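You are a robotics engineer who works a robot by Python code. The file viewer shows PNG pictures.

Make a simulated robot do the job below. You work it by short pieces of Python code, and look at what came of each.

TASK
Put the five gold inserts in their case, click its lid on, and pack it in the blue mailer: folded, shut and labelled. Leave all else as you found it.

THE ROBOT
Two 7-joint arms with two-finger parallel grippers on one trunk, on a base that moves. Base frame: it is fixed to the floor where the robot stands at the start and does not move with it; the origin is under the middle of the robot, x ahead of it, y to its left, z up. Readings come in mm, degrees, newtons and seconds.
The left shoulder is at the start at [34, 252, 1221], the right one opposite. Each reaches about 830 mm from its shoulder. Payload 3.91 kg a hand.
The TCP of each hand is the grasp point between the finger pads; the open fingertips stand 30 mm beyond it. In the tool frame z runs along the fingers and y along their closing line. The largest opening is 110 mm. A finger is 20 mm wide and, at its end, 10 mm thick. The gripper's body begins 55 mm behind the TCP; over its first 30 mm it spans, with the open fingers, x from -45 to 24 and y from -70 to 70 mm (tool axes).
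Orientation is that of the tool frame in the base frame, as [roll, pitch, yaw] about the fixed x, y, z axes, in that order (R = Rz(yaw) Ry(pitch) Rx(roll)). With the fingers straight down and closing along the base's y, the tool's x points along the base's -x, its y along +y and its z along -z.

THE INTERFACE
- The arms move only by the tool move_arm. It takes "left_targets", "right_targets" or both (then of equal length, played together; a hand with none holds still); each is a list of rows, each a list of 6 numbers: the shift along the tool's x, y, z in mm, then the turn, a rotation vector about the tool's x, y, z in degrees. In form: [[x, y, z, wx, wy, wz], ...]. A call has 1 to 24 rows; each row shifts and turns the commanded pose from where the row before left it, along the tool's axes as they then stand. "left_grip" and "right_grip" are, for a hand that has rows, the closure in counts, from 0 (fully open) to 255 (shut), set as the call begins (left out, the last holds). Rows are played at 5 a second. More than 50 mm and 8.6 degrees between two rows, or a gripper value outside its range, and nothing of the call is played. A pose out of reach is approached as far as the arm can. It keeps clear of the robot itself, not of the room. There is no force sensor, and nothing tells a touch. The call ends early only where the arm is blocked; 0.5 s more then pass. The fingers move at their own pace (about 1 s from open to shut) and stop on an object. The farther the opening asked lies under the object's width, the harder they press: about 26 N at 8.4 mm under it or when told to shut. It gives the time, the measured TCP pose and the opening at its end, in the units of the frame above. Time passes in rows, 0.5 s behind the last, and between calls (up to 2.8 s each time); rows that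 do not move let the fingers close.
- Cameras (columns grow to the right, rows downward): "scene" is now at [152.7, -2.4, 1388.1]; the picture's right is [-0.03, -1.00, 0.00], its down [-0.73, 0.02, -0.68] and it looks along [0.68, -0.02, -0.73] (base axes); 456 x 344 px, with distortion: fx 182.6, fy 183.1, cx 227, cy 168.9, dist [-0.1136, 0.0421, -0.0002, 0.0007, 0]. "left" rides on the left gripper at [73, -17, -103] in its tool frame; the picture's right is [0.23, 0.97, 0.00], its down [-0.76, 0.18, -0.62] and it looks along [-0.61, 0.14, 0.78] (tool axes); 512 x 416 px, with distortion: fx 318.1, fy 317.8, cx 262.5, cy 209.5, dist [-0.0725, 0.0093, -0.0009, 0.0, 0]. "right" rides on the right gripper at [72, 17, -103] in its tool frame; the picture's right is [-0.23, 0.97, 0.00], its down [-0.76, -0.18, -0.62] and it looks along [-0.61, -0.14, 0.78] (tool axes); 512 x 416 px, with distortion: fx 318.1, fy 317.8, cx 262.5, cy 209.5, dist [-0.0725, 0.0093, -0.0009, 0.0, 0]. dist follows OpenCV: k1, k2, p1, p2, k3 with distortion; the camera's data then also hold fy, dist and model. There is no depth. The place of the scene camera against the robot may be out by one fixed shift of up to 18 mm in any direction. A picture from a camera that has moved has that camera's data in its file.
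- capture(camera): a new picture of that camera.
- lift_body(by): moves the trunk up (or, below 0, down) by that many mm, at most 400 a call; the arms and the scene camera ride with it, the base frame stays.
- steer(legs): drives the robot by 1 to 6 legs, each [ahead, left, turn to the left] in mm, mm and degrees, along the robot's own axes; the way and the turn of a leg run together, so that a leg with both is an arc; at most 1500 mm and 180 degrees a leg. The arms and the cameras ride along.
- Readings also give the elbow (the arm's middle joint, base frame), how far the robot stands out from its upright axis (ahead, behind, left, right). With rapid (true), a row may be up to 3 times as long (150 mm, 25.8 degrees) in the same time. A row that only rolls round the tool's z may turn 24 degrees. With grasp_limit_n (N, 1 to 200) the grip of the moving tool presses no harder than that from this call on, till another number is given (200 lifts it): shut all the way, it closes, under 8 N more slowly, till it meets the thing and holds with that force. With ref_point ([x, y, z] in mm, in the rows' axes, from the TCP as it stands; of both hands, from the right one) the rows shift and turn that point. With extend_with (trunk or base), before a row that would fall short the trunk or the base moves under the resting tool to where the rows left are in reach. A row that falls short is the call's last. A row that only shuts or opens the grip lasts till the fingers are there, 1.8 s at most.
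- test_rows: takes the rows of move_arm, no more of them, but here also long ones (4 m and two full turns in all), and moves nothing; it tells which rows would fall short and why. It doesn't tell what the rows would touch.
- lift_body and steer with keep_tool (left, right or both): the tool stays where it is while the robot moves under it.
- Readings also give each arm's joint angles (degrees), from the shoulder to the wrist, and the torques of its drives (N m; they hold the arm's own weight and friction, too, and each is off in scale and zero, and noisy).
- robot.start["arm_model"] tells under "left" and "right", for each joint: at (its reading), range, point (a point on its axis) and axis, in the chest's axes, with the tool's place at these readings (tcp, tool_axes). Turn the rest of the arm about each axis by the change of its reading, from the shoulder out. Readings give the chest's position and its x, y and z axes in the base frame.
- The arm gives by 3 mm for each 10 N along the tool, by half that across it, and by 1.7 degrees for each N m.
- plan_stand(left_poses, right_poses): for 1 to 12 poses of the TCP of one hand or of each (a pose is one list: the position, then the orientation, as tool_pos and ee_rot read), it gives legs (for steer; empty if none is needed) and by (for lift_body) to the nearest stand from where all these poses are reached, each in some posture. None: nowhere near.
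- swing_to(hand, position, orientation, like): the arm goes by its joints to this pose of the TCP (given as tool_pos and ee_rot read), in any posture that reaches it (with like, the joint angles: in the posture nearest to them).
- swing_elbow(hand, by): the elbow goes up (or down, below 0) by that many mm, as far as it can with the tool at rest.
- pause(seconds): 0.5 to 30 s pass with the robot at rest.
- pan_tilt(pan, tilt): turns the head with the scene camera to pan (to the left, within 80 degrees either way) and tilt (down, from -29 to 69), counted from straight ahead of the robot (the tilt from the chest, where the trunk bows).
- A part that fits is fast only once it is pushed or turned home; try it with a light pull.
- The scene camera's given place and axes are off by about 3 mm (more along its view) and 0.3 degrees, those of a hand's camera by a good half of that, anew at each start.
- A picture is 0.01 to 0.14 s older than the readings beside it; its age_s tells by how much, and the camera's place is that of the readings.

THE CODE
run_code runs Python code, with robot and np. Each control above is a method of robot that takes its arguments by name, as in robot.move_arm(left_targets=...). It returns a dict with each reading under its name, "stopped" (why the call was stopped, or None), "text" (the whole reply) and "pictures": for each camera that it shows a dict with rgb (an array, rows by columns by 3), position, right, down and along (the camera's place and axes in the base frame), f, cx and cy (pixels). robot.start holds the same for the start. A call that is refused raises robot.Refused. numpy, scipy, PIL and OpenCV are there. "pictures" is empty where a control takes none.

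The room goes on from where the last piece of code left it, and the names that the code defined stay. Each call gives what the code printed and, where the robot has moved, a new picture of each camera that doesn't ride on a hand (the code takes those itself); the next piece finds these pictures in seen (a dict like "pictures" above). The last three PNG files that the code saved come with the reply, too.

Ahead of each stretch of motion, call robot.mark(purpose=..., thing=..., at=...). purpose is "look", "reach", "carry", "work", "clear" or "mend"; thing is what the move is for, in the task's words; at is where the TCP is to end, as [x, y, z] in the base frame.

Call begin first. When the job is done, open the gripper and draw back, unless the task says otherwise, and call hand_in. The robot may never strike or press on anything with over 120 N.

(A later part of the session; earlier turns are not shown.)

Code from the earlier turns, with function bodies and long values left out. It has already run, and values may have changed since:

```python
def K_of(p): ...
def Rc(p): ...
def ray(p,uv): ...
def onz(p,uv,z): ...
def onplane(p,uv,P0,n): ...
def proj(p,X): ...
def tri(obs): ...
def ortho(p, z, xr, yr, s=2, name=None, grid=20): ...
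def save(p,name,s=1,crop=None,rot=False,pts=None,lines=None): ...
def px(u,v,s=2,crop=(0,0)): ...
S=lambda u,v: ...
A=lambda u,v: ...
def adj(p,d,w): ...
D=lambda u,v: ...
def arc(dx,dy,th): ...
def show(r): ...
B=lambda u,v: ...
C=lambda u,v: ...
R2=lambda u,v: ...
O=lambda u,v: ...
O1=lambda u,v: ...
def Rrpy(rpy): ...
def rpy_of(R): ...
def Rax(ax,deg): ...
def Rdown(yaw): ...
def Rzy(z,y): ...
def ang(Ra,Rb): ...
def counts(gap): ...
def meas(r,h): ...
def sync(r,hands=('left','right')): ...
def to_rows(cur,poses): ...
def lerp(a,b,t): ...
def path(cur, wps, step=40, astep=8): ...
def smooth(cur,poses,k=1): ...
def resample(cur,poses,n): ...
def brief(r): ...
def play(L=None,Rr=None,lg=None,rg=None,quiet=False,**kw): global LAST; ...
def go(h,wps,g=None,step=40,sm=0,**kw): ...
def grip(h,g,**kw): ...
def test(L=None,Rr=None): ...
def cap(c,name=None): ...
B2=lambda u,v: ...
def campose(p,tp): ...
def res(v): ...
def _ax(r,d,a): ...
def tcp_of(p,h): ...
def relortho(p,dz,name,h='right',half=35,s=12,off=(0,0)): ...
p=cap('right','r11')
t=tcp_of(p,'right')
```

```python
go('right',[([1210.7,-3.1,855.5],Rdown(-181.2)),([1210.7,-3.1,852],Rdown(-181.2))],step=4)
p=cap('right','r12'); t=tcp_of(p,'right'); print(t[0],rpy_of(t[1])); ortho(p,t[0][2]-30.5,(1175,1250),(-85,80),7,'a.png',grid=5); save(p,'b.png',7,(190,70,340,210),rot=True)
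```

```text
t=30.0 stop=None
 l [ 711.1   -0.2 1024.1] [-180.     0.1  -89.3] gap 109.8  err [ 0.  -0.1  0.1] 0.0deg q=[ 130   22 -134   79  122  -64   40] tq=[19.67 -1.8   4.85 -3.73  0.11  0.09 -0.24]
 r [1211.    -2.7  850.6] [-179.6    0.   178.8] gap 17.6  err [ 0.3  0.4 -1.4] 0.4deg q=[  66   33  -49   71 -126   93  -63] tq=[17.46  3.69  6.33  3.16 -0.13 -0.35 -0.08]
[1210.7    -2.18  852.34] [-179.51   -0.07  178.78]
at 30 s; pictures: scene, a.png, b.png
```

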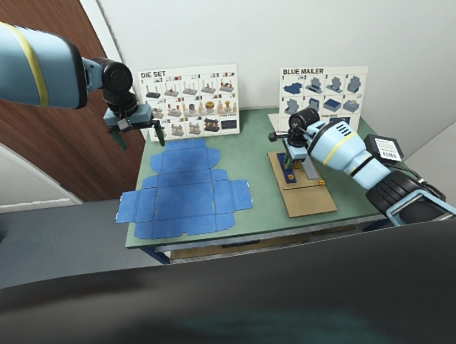

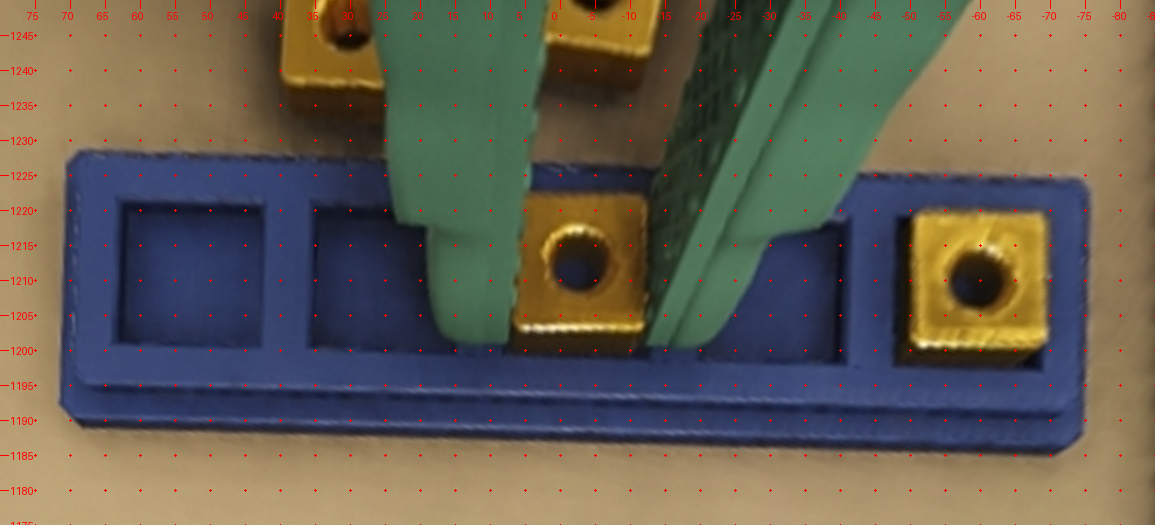

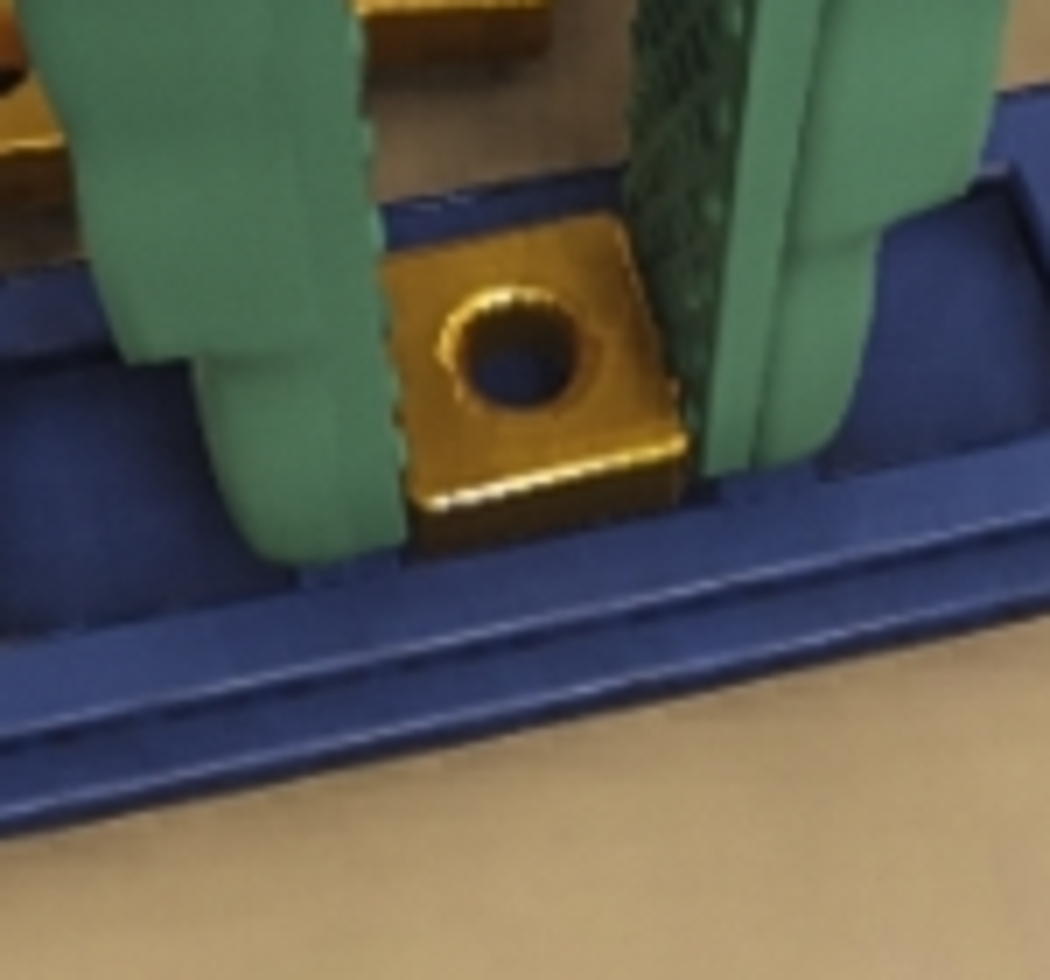

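```python
robot.mark(purpose='clear',thing='gold insert',at=[1211,-3,852])
grip('right',26,quiet=True)
robot.mark(purpose='reach',thing='gold insert',at=[1254,-7,858])
go('right',[([1212,-3.3,865],Rdown(-182),8),([1250,-7,865],Rdown(-187.5),20),([1254.2,-7.1,858],Rdown(-188),8)],sm=1)
p=cap('right','r13'); t=tcp_of(p,'right'); print(t[0],rpy_of(t[1])); ortho(p,820.2,(1195,1290),(-75,60),8,'a.png',grid=5)
```

```text
t=32.6 stop=None
 l [ 711.1   -0.1 1024. ] [-180.     0.1  -89.3] gap 109.8  err [0. 0. 0.] 0.0deg q=[ 130   22 -134   79  122  -64   40] tq=[20.27 -2.34  5.14 -2.91 -0.11  0.02 -0.15]
 r [1254.3   -7.1  854.7] [-180.    0.  172.] gap 25.7  err [ 0.1  0.  -3.3] 0.0deg q=[  64   37  -47   71 -125   92  -60] tq=[16.48  4.96  6.6   3.34 -0.01 -0.07 -0.04]
[1252.68   -4.69  856.08] [179.97   0.07 171.99]
at 33 s; pictures: scene, a.png
```

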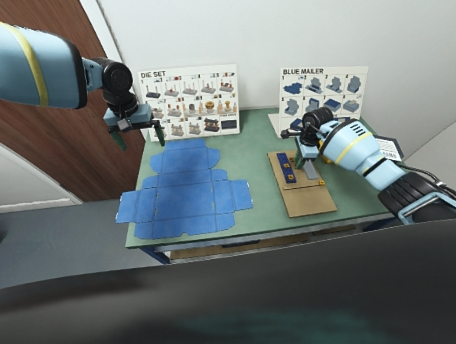

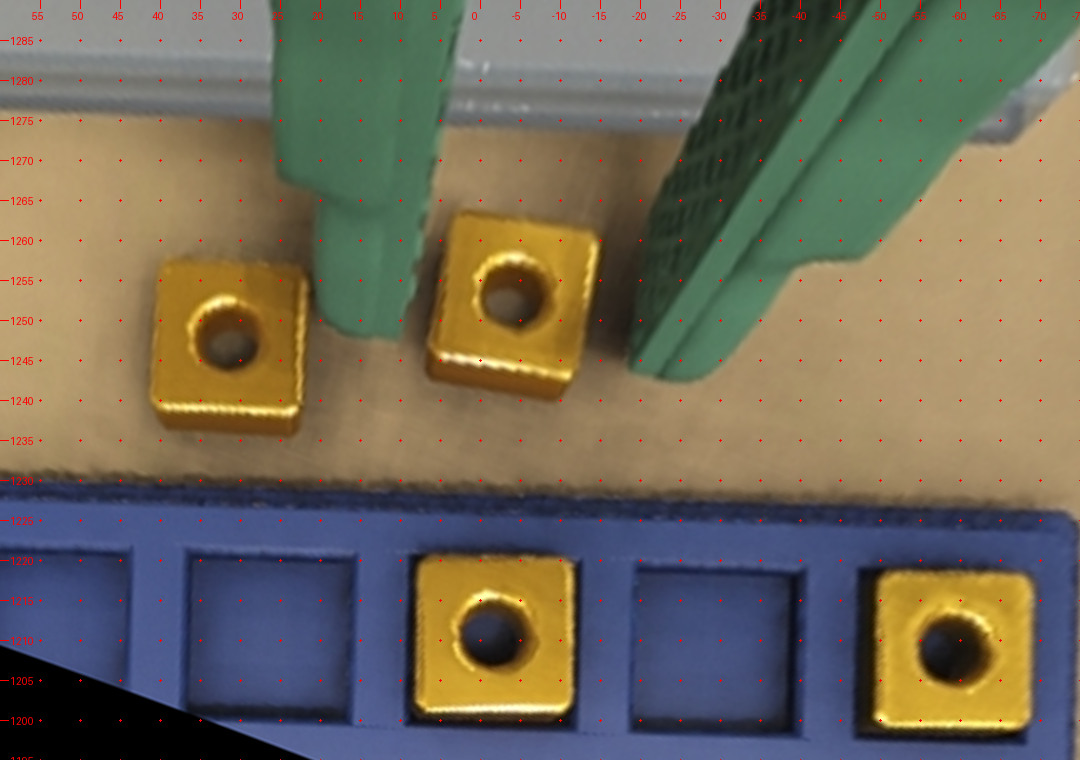

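```python
robot.mark(purpose='reach',thing='gold insert',at=[1255,-7,846])
go('right',[([1254.8,-6.7,848],Rdown(-189))],step=6,quiet=True)
grip('right',0)
robot.mark(purpose='carry',thing='gold insert',at=[1211,52,851])
go('right',[([1253,-5,867],Rdown(-188),10),([1214,50,868],Rdown(-181.5),22),([1211.5,52.2,858],Rdown(-181.3),6)],sm=1)
p=cap('right','r14'); t=tcp_of(p,'right'); print(t[0],rpy_of(t[1])); ortho(p,820.5,(1180,1260),(-25,85),10,'a.png',grid=5); save(p,'b.png',7,(190,70,340,210),rot=True)
```

```text
t=34.0 stop=None
 l [ 711.1   -0.1 1024. ] [-180.     0.1  -89.3] gap 109.8  err [0. 0. 0.] 0.0deg q=[ 130   22 -134   79  122  -64   40] tq=[20.07 -2.77  4.92 -3.64  0.06  0.06 -0.13]
 r [1254.4   -8.5  846.7] [179.9   0.  171. ] gap 17.9  err [-0.4 -1.8 -1.3] 0.1deg q=[  64   37  -47   71 -126   91  -60] tq=[16.35  5.86  6.65  3.47  0.1   0.02 -0.04]
t=36.0 stop=None
 l [ 711.1   -0.  1023.9] [-180.     0.1  -89.3] gap 109.8  err [ 0.   0.1 -0.1] 0.0deg q=[ 130   22 -134   79  122  -64   40] tq=[19.72 -1.6   5.49 -3.5   0.04 -0.06 -0.19]
 r [1209.1   52.2  856.1] [180.   -0.1 178.7] gap 17.9  err [-2.4  0.  -1.9] 0.1deg q=[  75   24  -51   50 -127   88  -72] tq=[19.14  3.43  5.6   3.93  0.05 -0.11  0.03]
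[1209.01   53.3   857.67] [-179.99   -0.03  178.81]
at 36 s; pictures: scene, a.png, b.png
```

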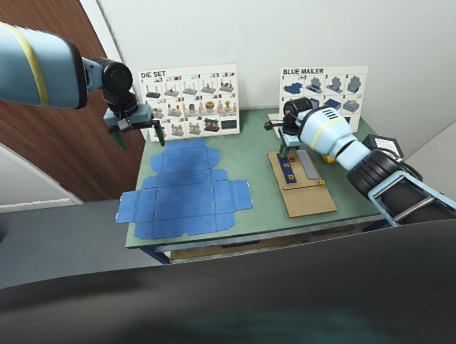

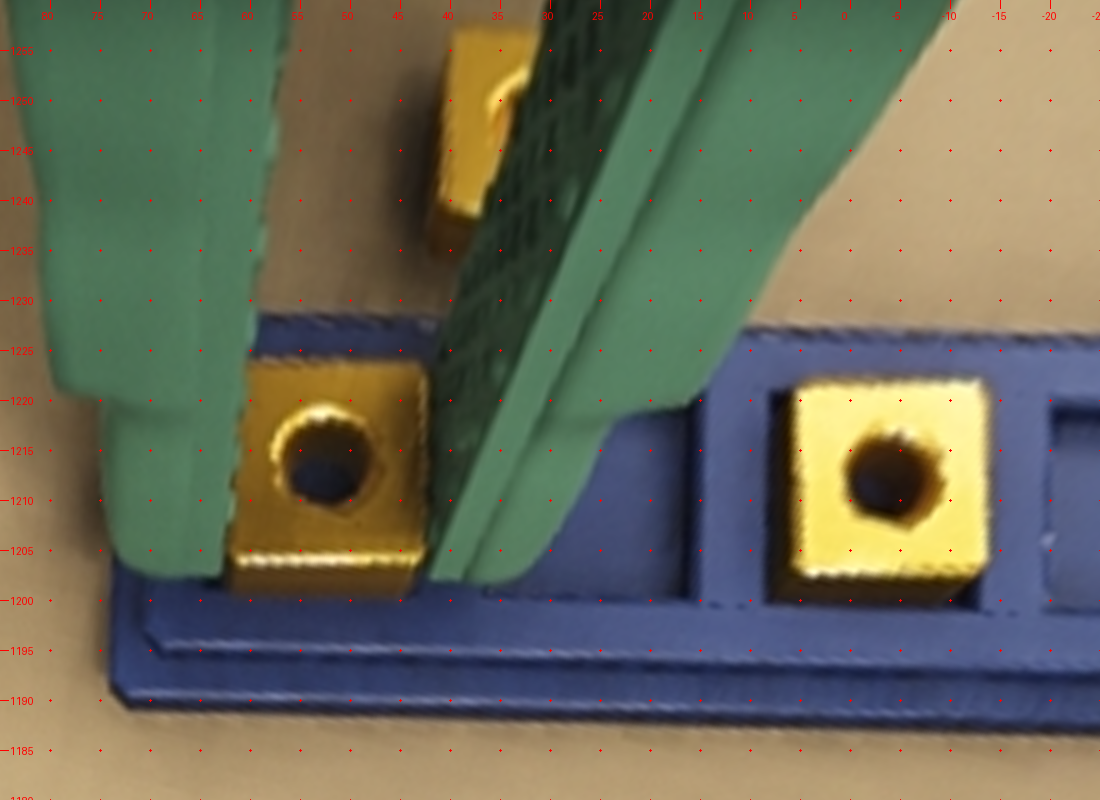

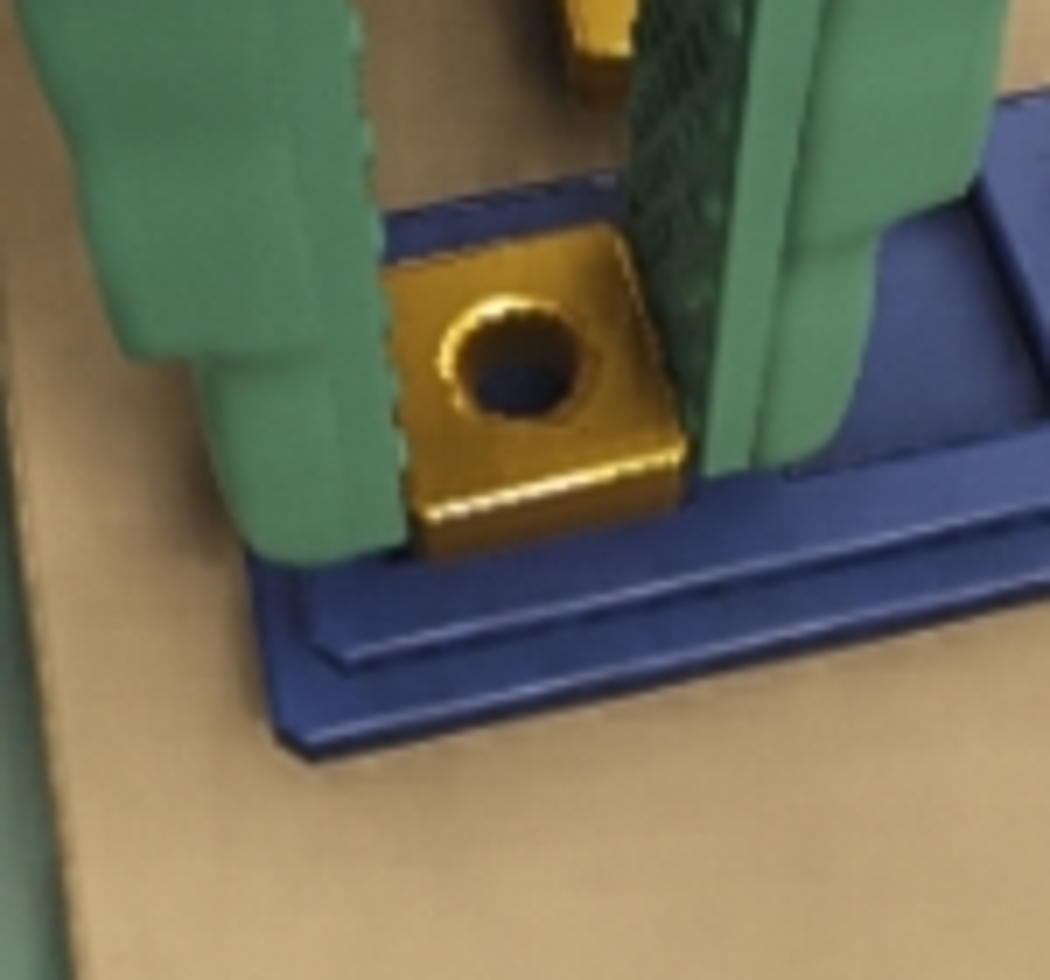

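```python
go('right',[([1213.7,52.1,857],Rdown(-181.3)),([1213.7,52.1,853],Rdown(-181.3))],step=4)
p=cap('right','r15'); t=tcp_of(p,'right'); print(t[0],rpy_of(t[1])); ortho(p,t[0][2]-31,(1180,1260),(-25,85),10,'a.png',grid=5); save(p,'b.png',7,(190,70,340,210),rot=True)
```

```text
t=36.7 stop=None
 l [ 711.1   -0.  1023.8] [-180.     0.1  -89.3] gap 109.8  err [ 0.   0.1 -0.2] 0.0deg q=[ 130   22 -134   78  122  -64   40] tq=[20.32 -2.29  5.74 -3.37 -0.05  0.09 -0.15]
 r [1212.9   51.9  851.7] [179.9  -0.1 178.7] gap 17.9  err [-0.8 -0.2 -1.3] 0.1deg q=[  74   24  -51   50 -127   88  -72] tq=[19.29  3.02  5.22  3.9   0.05  0.11  0.02]
[1212.27   53.13  852.38] [179.97  -0.09 178.7 ]
at 37 s; pictures: scene, a.png, b.png
```

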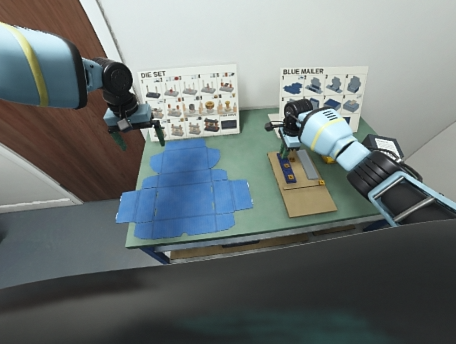

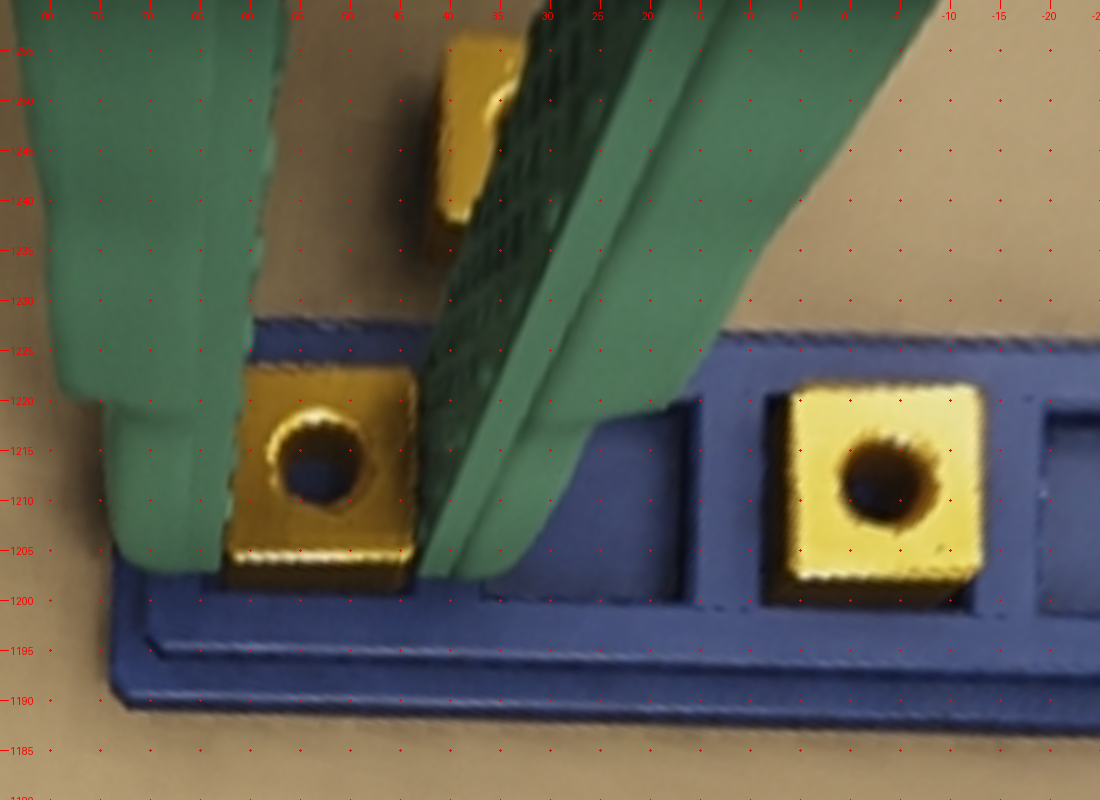

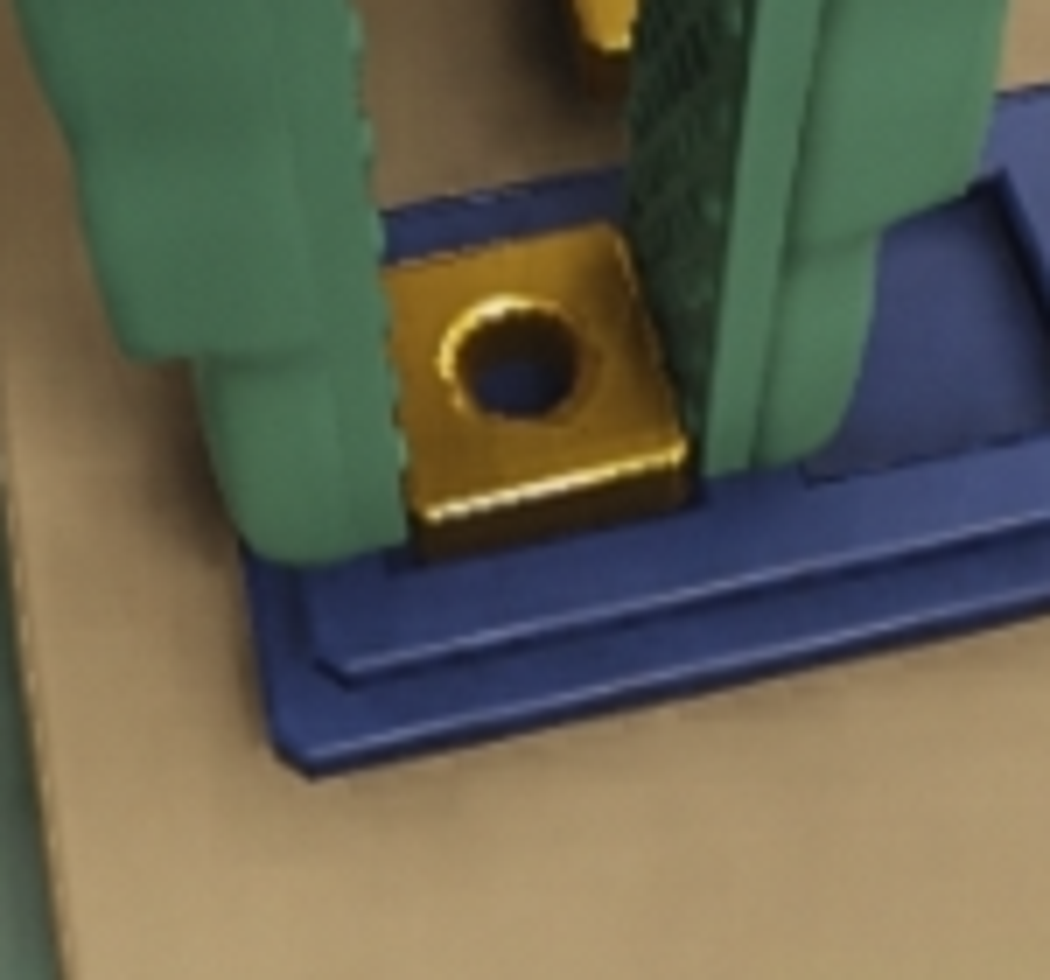

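```python
robot.mark(purpose='clear',thing='gold insert',at=[1212,53,852])
grip('right',26,quiet=True)
robot.mark(purpose='reach',thing='gold insert',at=[1249,29,857])
go('right',[([1214.5,52,866],Rdown(-181.5),8),([1246,31,866],Rdown(-183),20),([1249.8,28.8,858],Rdown(-183.3),8)],sm=1)
p=cap('right','r16'); t=tcp_of(p,'right'); print(t[0],rpy_of(t[1])); ortho(p,820.2,(1195,1290),(-45,90),8,'a.png',grid=5)
```

```text
t=38.9 stop=None
 l [ 711.1   -0.1 1023.9] [-180.     0.1  -89.3] gap 109.8  err [ 0.   0.  -0.1] 0.0deg q=[ 131   22 -134   79  122  -64   40] tq=[20.34 -2.05  5.18 -3.56 -0.06  0.01 -0.08]
 r [1250.9   27.9  855.9] [-179.7   -0.1  176.3] gap 26.0  err [ 1.1 -0.9 -2.1] 0.5deg q=[  70   31  -48   59 -127   91  -70] tq=[18.75  4.77  6.13  3.67  0.04 -0.04 -0.01]
[1250.12   28.46  857.68] [-179.75    0.09  176.39]
at 39 s; pictures: scene, a.png
```

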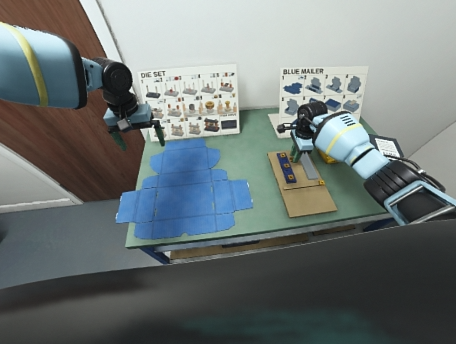

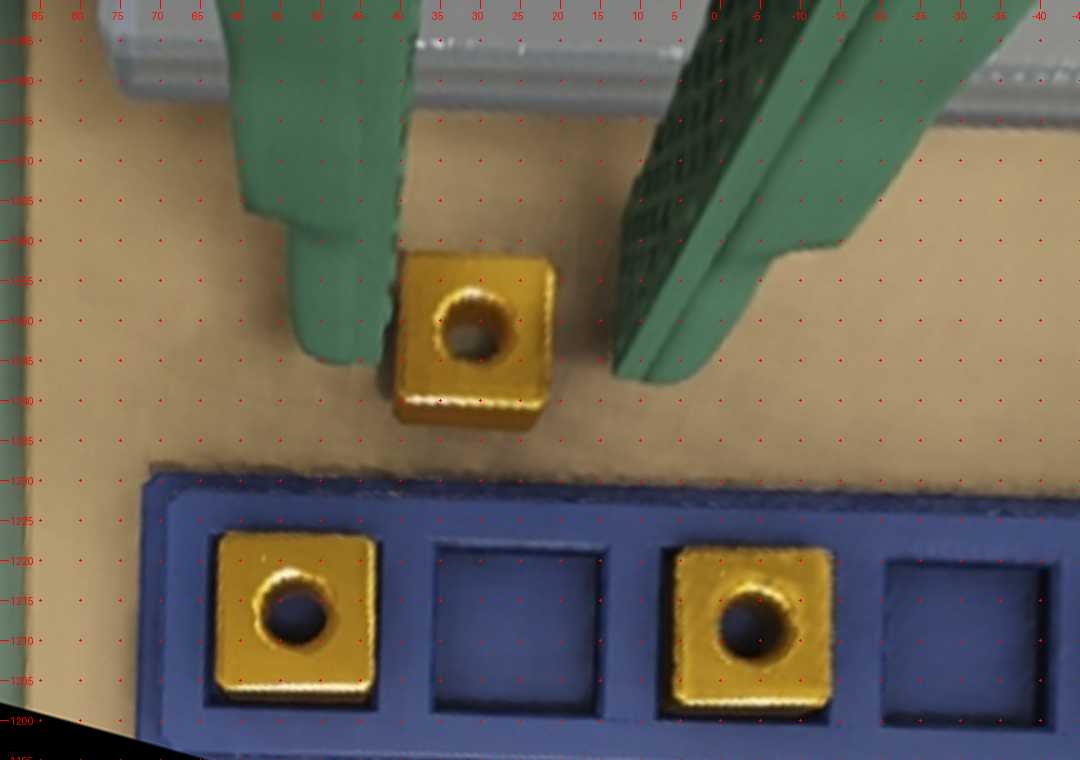

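```python
robot.mark(purpose='reach',thing='gold insert',at=[1248,31,846])
go('right',[([1248.4,30.6,847.3],Rdown(-182.6))],step=6,quiet=True)
grip('right',0)
robot.mark(purpose='carry',thing='gold insert',at=[1210,25,851])
go('right',[([1247,30,868],Rdown(-178),10),([1212,25,870],Rdown(-95),22,8.4),([1210,24.8,859],Rdown(-91.3),6)],sm=1)
p=cap('right','r17'); t=tcp_of(p,'right'); print(t[0],rpy_of(t[1])); ortho(p,820.5,(1175,1250),(-45,75),10,'a.png',grid=5); save(p,'b.png',7,(190,70,340,210),rot=True)
```

```text
t=40.2 stop=None
 l [ 711.1   -0.1 1024. ] [-180.     0.1  -89.3] gap 109.8  err [0. 0. 0.] 0.0deg q=[ 131   22 -134   79  122  -64   40] tq=[20.07 -2.4   5.08 -3.05 -0.1   0.08 -0.12]
 r [1248.    29.3  845.2] [-179.6   -0.1  177.5] gap 17.7  err [-0.4 -1.3 -2.1] 0.4deg q=[  70   30  -48   57 -127   89  -72] tq=[18.17  4.01  5.73  3.37  0.05  0.06 -0.03]
t=43.6 stop=None
 l [ 711.2   -0.1 1024. ] [-180.     0.1  -89.3] gap 109.8  err [0.1 0.  0. ] 0.0deg q=[ 130   22 -134   78  122  -64   40] tq=[20.49 -1.85  5.54 -2.65  0.    0.06 -0.17]
 r [1209.7   25.   857.2] [-179.8   -0.2  -91.4] gap 17.7  err [-0.3  0.2 -1.8] 0.3deg q=[  74   31  -60   62 -119   87 -154] tq=[18.2   3.31  6.8   2.82  0.01 -0.05  0.  ]
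[1209.64   25.07  858.27] [-179.77   -0.07  -91.38]
at 44 s; pictures: scene, a.png, b.png
```

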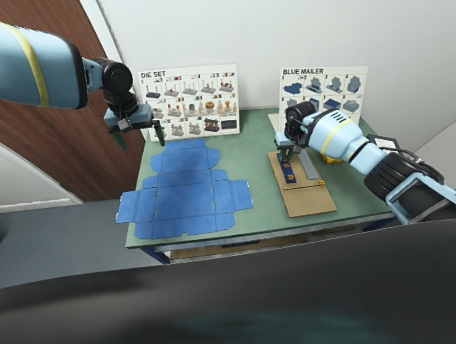

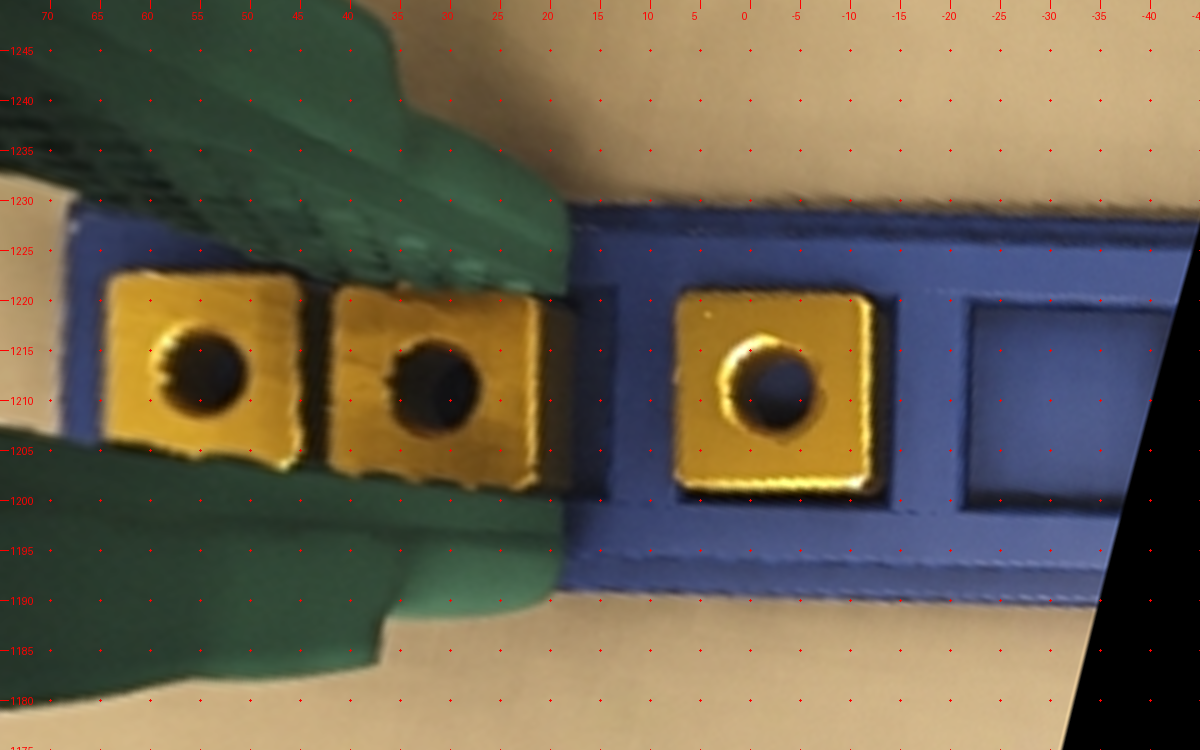

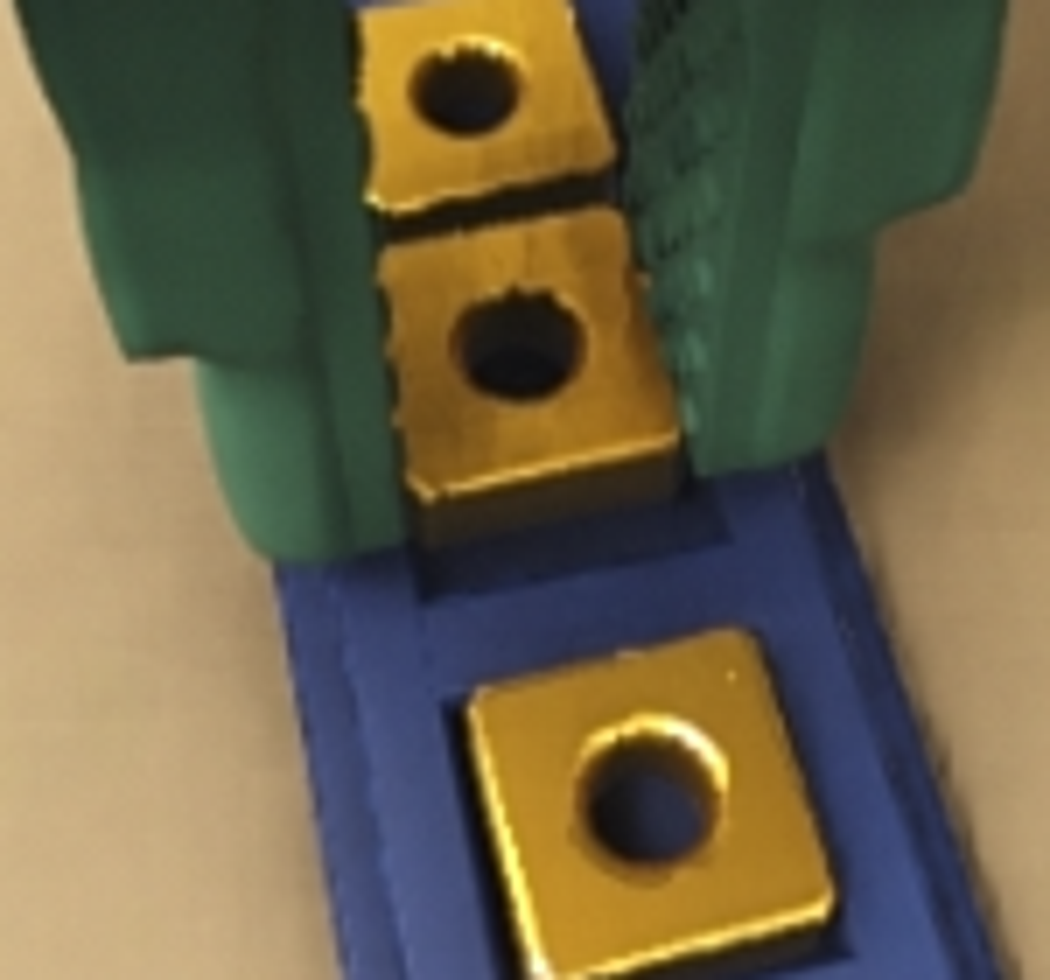

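```python
go('right',[([1210.9,24.2,856.5],Rdown(-91.3)),([1210.9,24.2,852.6],Rdown(-91.3))],step=4)
p=cap('right','r18'); t=tcp_of(p,'right'); print(t[0],rpy_of(t[1])); ortho(p,t[0][2]-31,(1175,1250),(-45,75),10,'a.png',grid=5); save(p,'b.png',7,(190,70,340,210),rot=True)
```

```text
t=44.4 stop=None
 l [ 711.1   -0.2 1023.9] [-180.     0.1  -89.3] gap 109.8  err [ 0.  -0.1 -0.1] 0.0deg q=[ 130   22 -134   78  122  -64   40] tq=[21.11 -2.18  5.03 -2.72 -0.04  0.11 -0.06]
 r [1211.6   24.9  852.1] [-179.8   -0.3  -91.5] gap 17.7  err [ 0.7  0.7 -0.5] 0.4deg q=[  74   31  -61   61 -119   87 -154] tq=[18.86  3.48  6.83  3.13 -0.05 -0.14 -0.01]
[1209.91   24.    852.27] [-179.8    -0.15  -91.5 ]
at 44 s; pictures: scene, a.png, b.png
```

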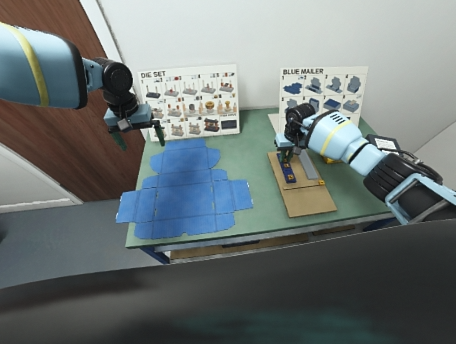

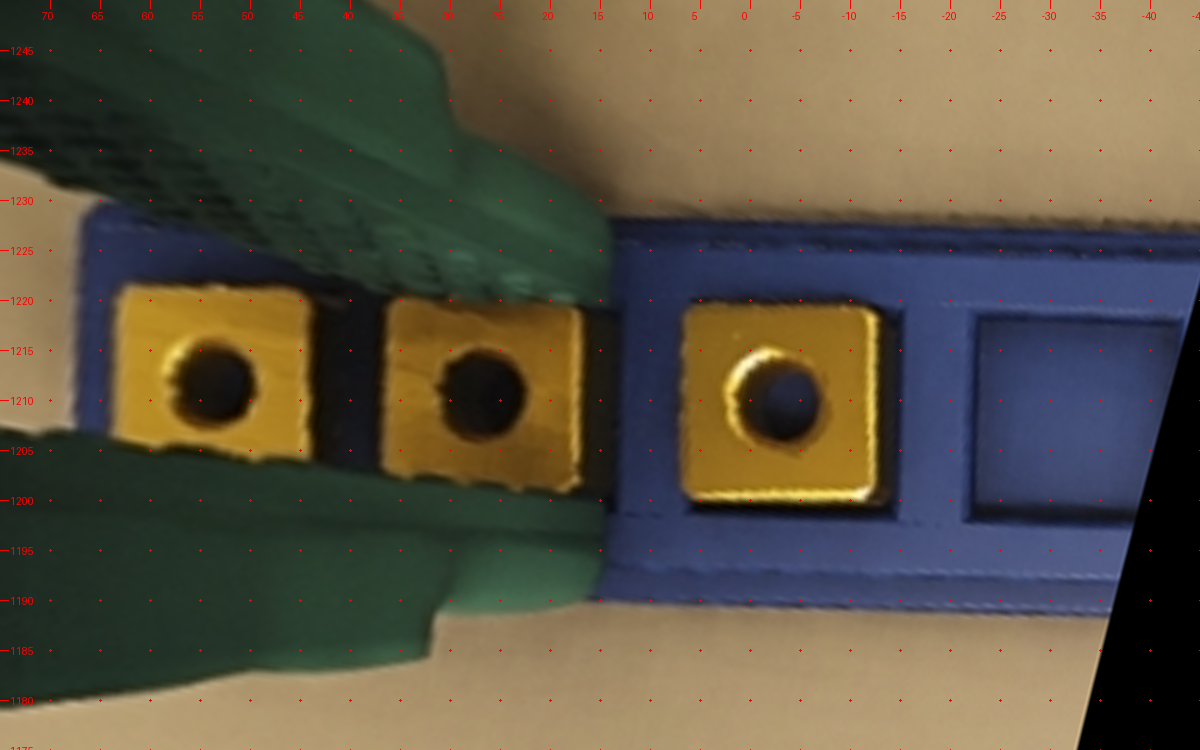

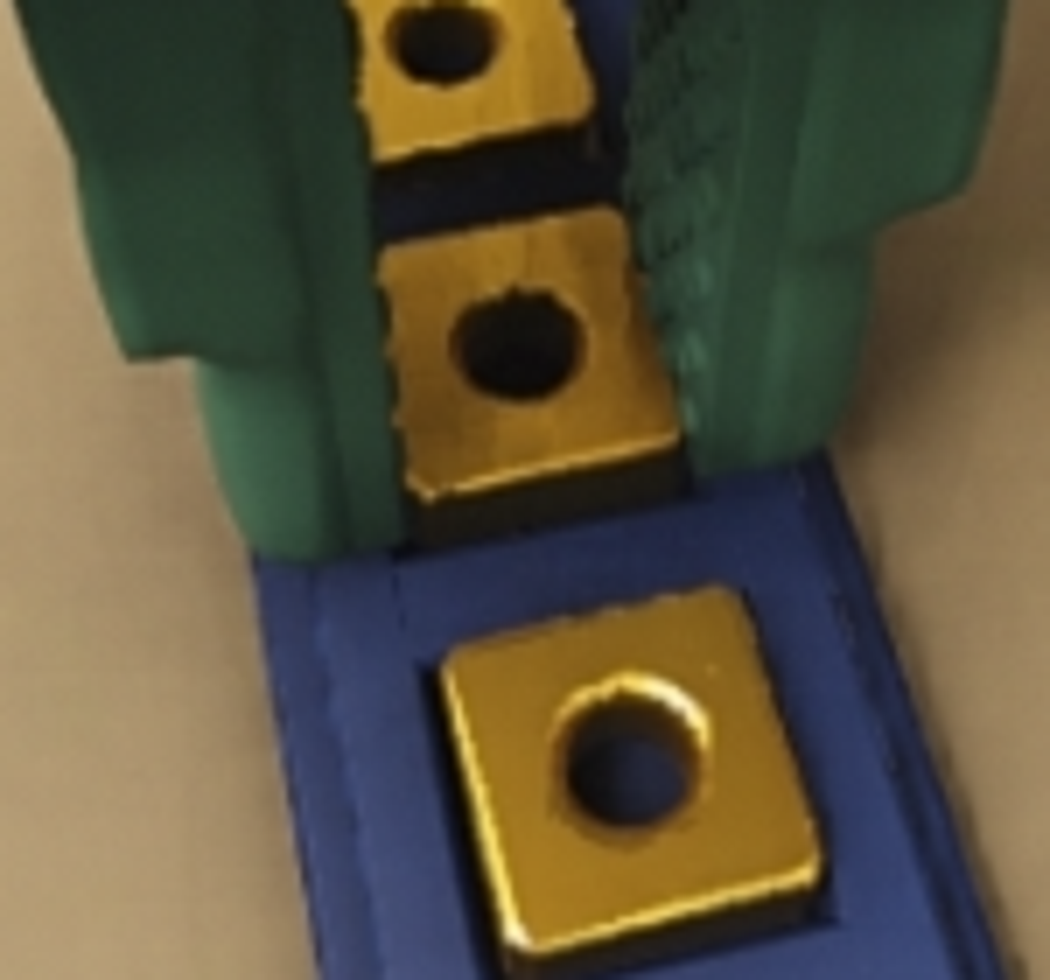

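```python
robot.mark(purpose='clear',thing='gold insert',at=[1210,24,852])
grip('right',27,quiet=True)
robot.mark(purpose='reach',thing='gold insert',at=[1319,-101,866])
go('right',[([1212,23,872],Rdown(-91.5),10),([1312,-94,878],Rdown(-97),32),([1318.7,-101,866],Rdown(-97),8)],sm=1)
p=cap('right','r19'); t=tcp_of(p,'right'); print(t[0],rpy_of(t[1])); ortho(p,826.2,(1270,1360),(-135,-25),10,'a.png',grid=5); save(p,'b.png',2,rot=True)
save(cap('scene','s3'),'c.png',10,(255,140,350,225))
```

```text
t=47.1 stop=None
 l [ 711.1   -0.1 1023.9] [-180.     0.1  -89.3] gap 109.8  err [ 0.   0.  -0.1] 0.0deg q=[ 130   22 -134   78  122  -64   40] tq=[20.51 -2.02  5.   -3.89 -0.02  0.02 -0.07]
 r [1319.3 -101.4  866.8] [-180.    0.  -97.] gap 26.8  err [ 0.6 -0.4  0.8] 0.0deg q=[  60   60  -56   94 -112   84 -144] tq=[12.19  8.94  8.17  1.95  0.13  0.04 -0.07]
[1317.62 -100.43  868.42] [-180.      0.18  -97.06]
at 47 s; pictures: scene, a.png, b.png, c.png
```

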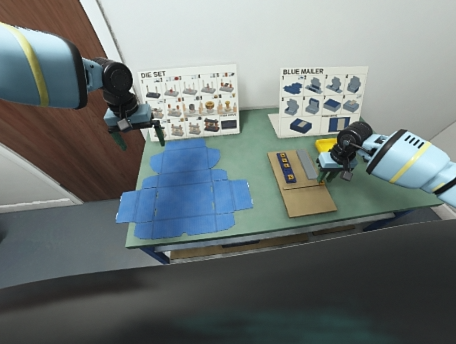

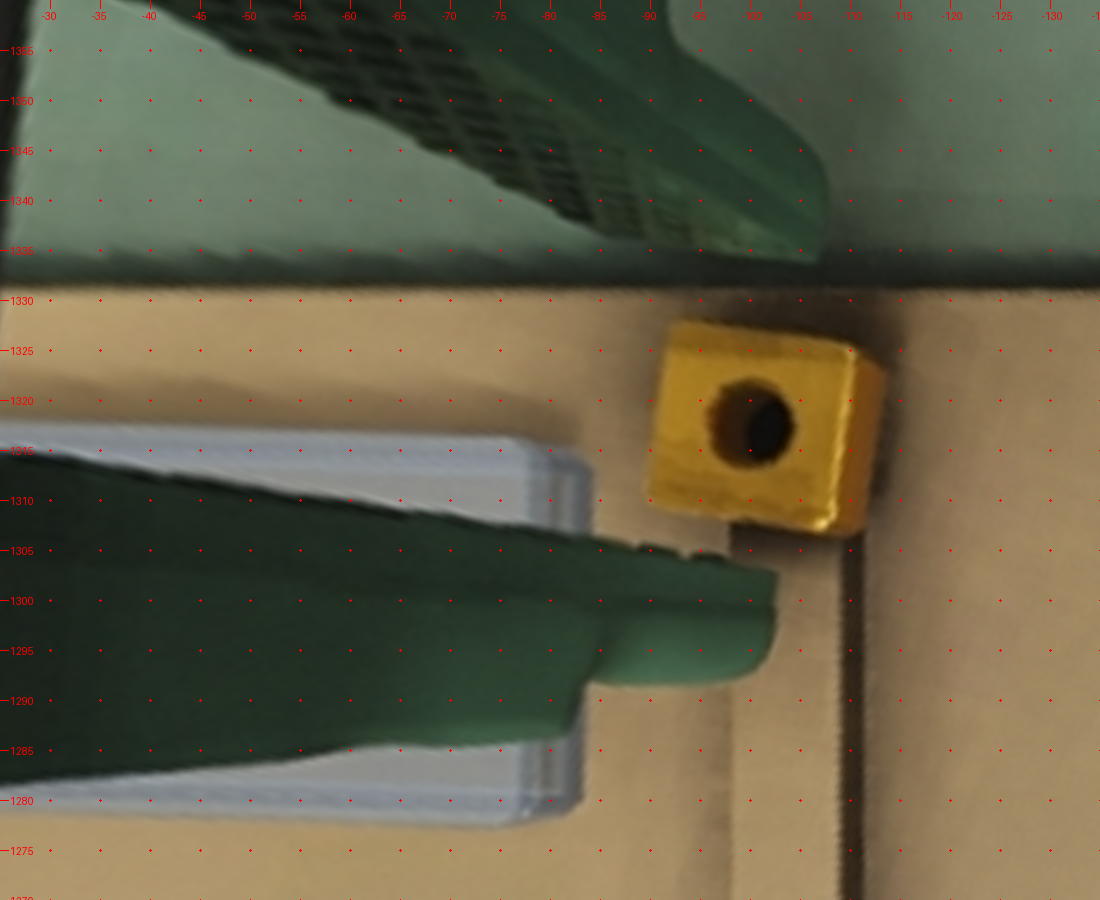

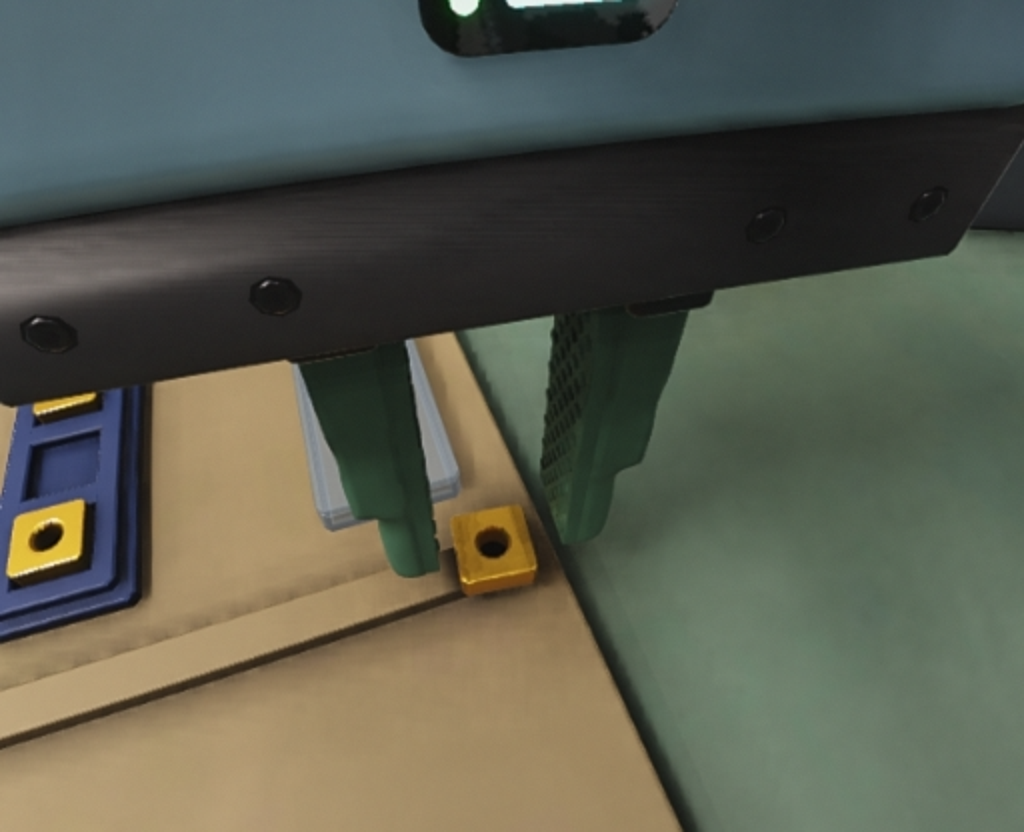

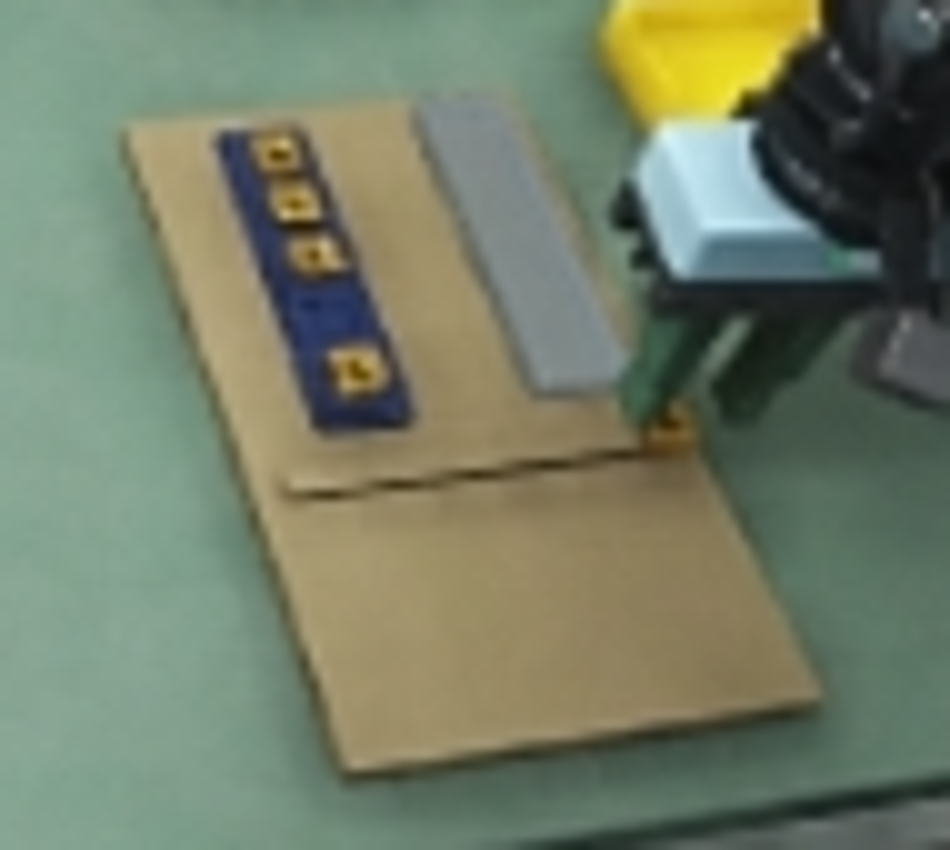

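```python
robot.mark(purpose='reach',thing='gold insert',at=[1319,-101,851])
go('right',[([1318.6,-101,850.8],Rdown(-97.5))],step=8,quiet=True)
grip('right',0)
robot.mark(purpose='carry',thing='gold insert',at=[1208,-32,851])
go('right',[([1317,-100,876],Rdown(-97),12),([1212,-34,873],Rdown(-91.5),28),([1208.4,-31.7,857.5],Rdown(-91.3),8)],sm=1)
p=cap('right','r20'); t=tcp_of(p,'right'); print(t[0],rpy_of(t[1])); ortho(p,820.5,(1175,1250),(-90,30),10,'a.png',grid=5); save(p,'b.png',2,rot=True)
```

```text
t=48.5 stop=None
 l [ 711.1   -0.2 1024. ] [-180.     0.1  -89.3] gap 109.8  err [ 0.  -0.1  0. ] 0.0deg q=[ 130   22 -134   78  122  -64   40] tq=[19.3  -2.47  5.54 -3.52 -0.01  0.05 -0.13]
 r [1319.7 -102.   851.6] [180.   -0.1 -97.6] gap 17.9  err [ 1.1 -1.   0.8] 0.1deg q=[  59   60  -56   92 -112   82 -144] tq=[12.83  8.48  7.88  1.5   0.12  0.06 -0.08]
t=51.2 stop=None
 l [ 711.1   -0.  1023.9] [-180.     0.1  -89.3] gap 109.8  err [ 0.   0.1 -0.1] 0.0deg q=[ 130   22 -134   78  122  -64   40] tq=[20.14 -1.2   5.49 -2.87  0.09  0.07 -0.24]
 r [1207.1  -34.   852.7] [-180.     0.2  -91.5] gap 18.1  err [-1.3 -2.3 -4.8] 0.3deg q=[  68   40  -60   82 -118   89 -144] tq=[15.85  5.15  7.65  2.83  0.01 -0.08  0.  ]
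[1207.44  -36.11  856.4 ] [179.98   0.25 -91.58]
at 51 s; pictures: scene, a.png, b.png
```

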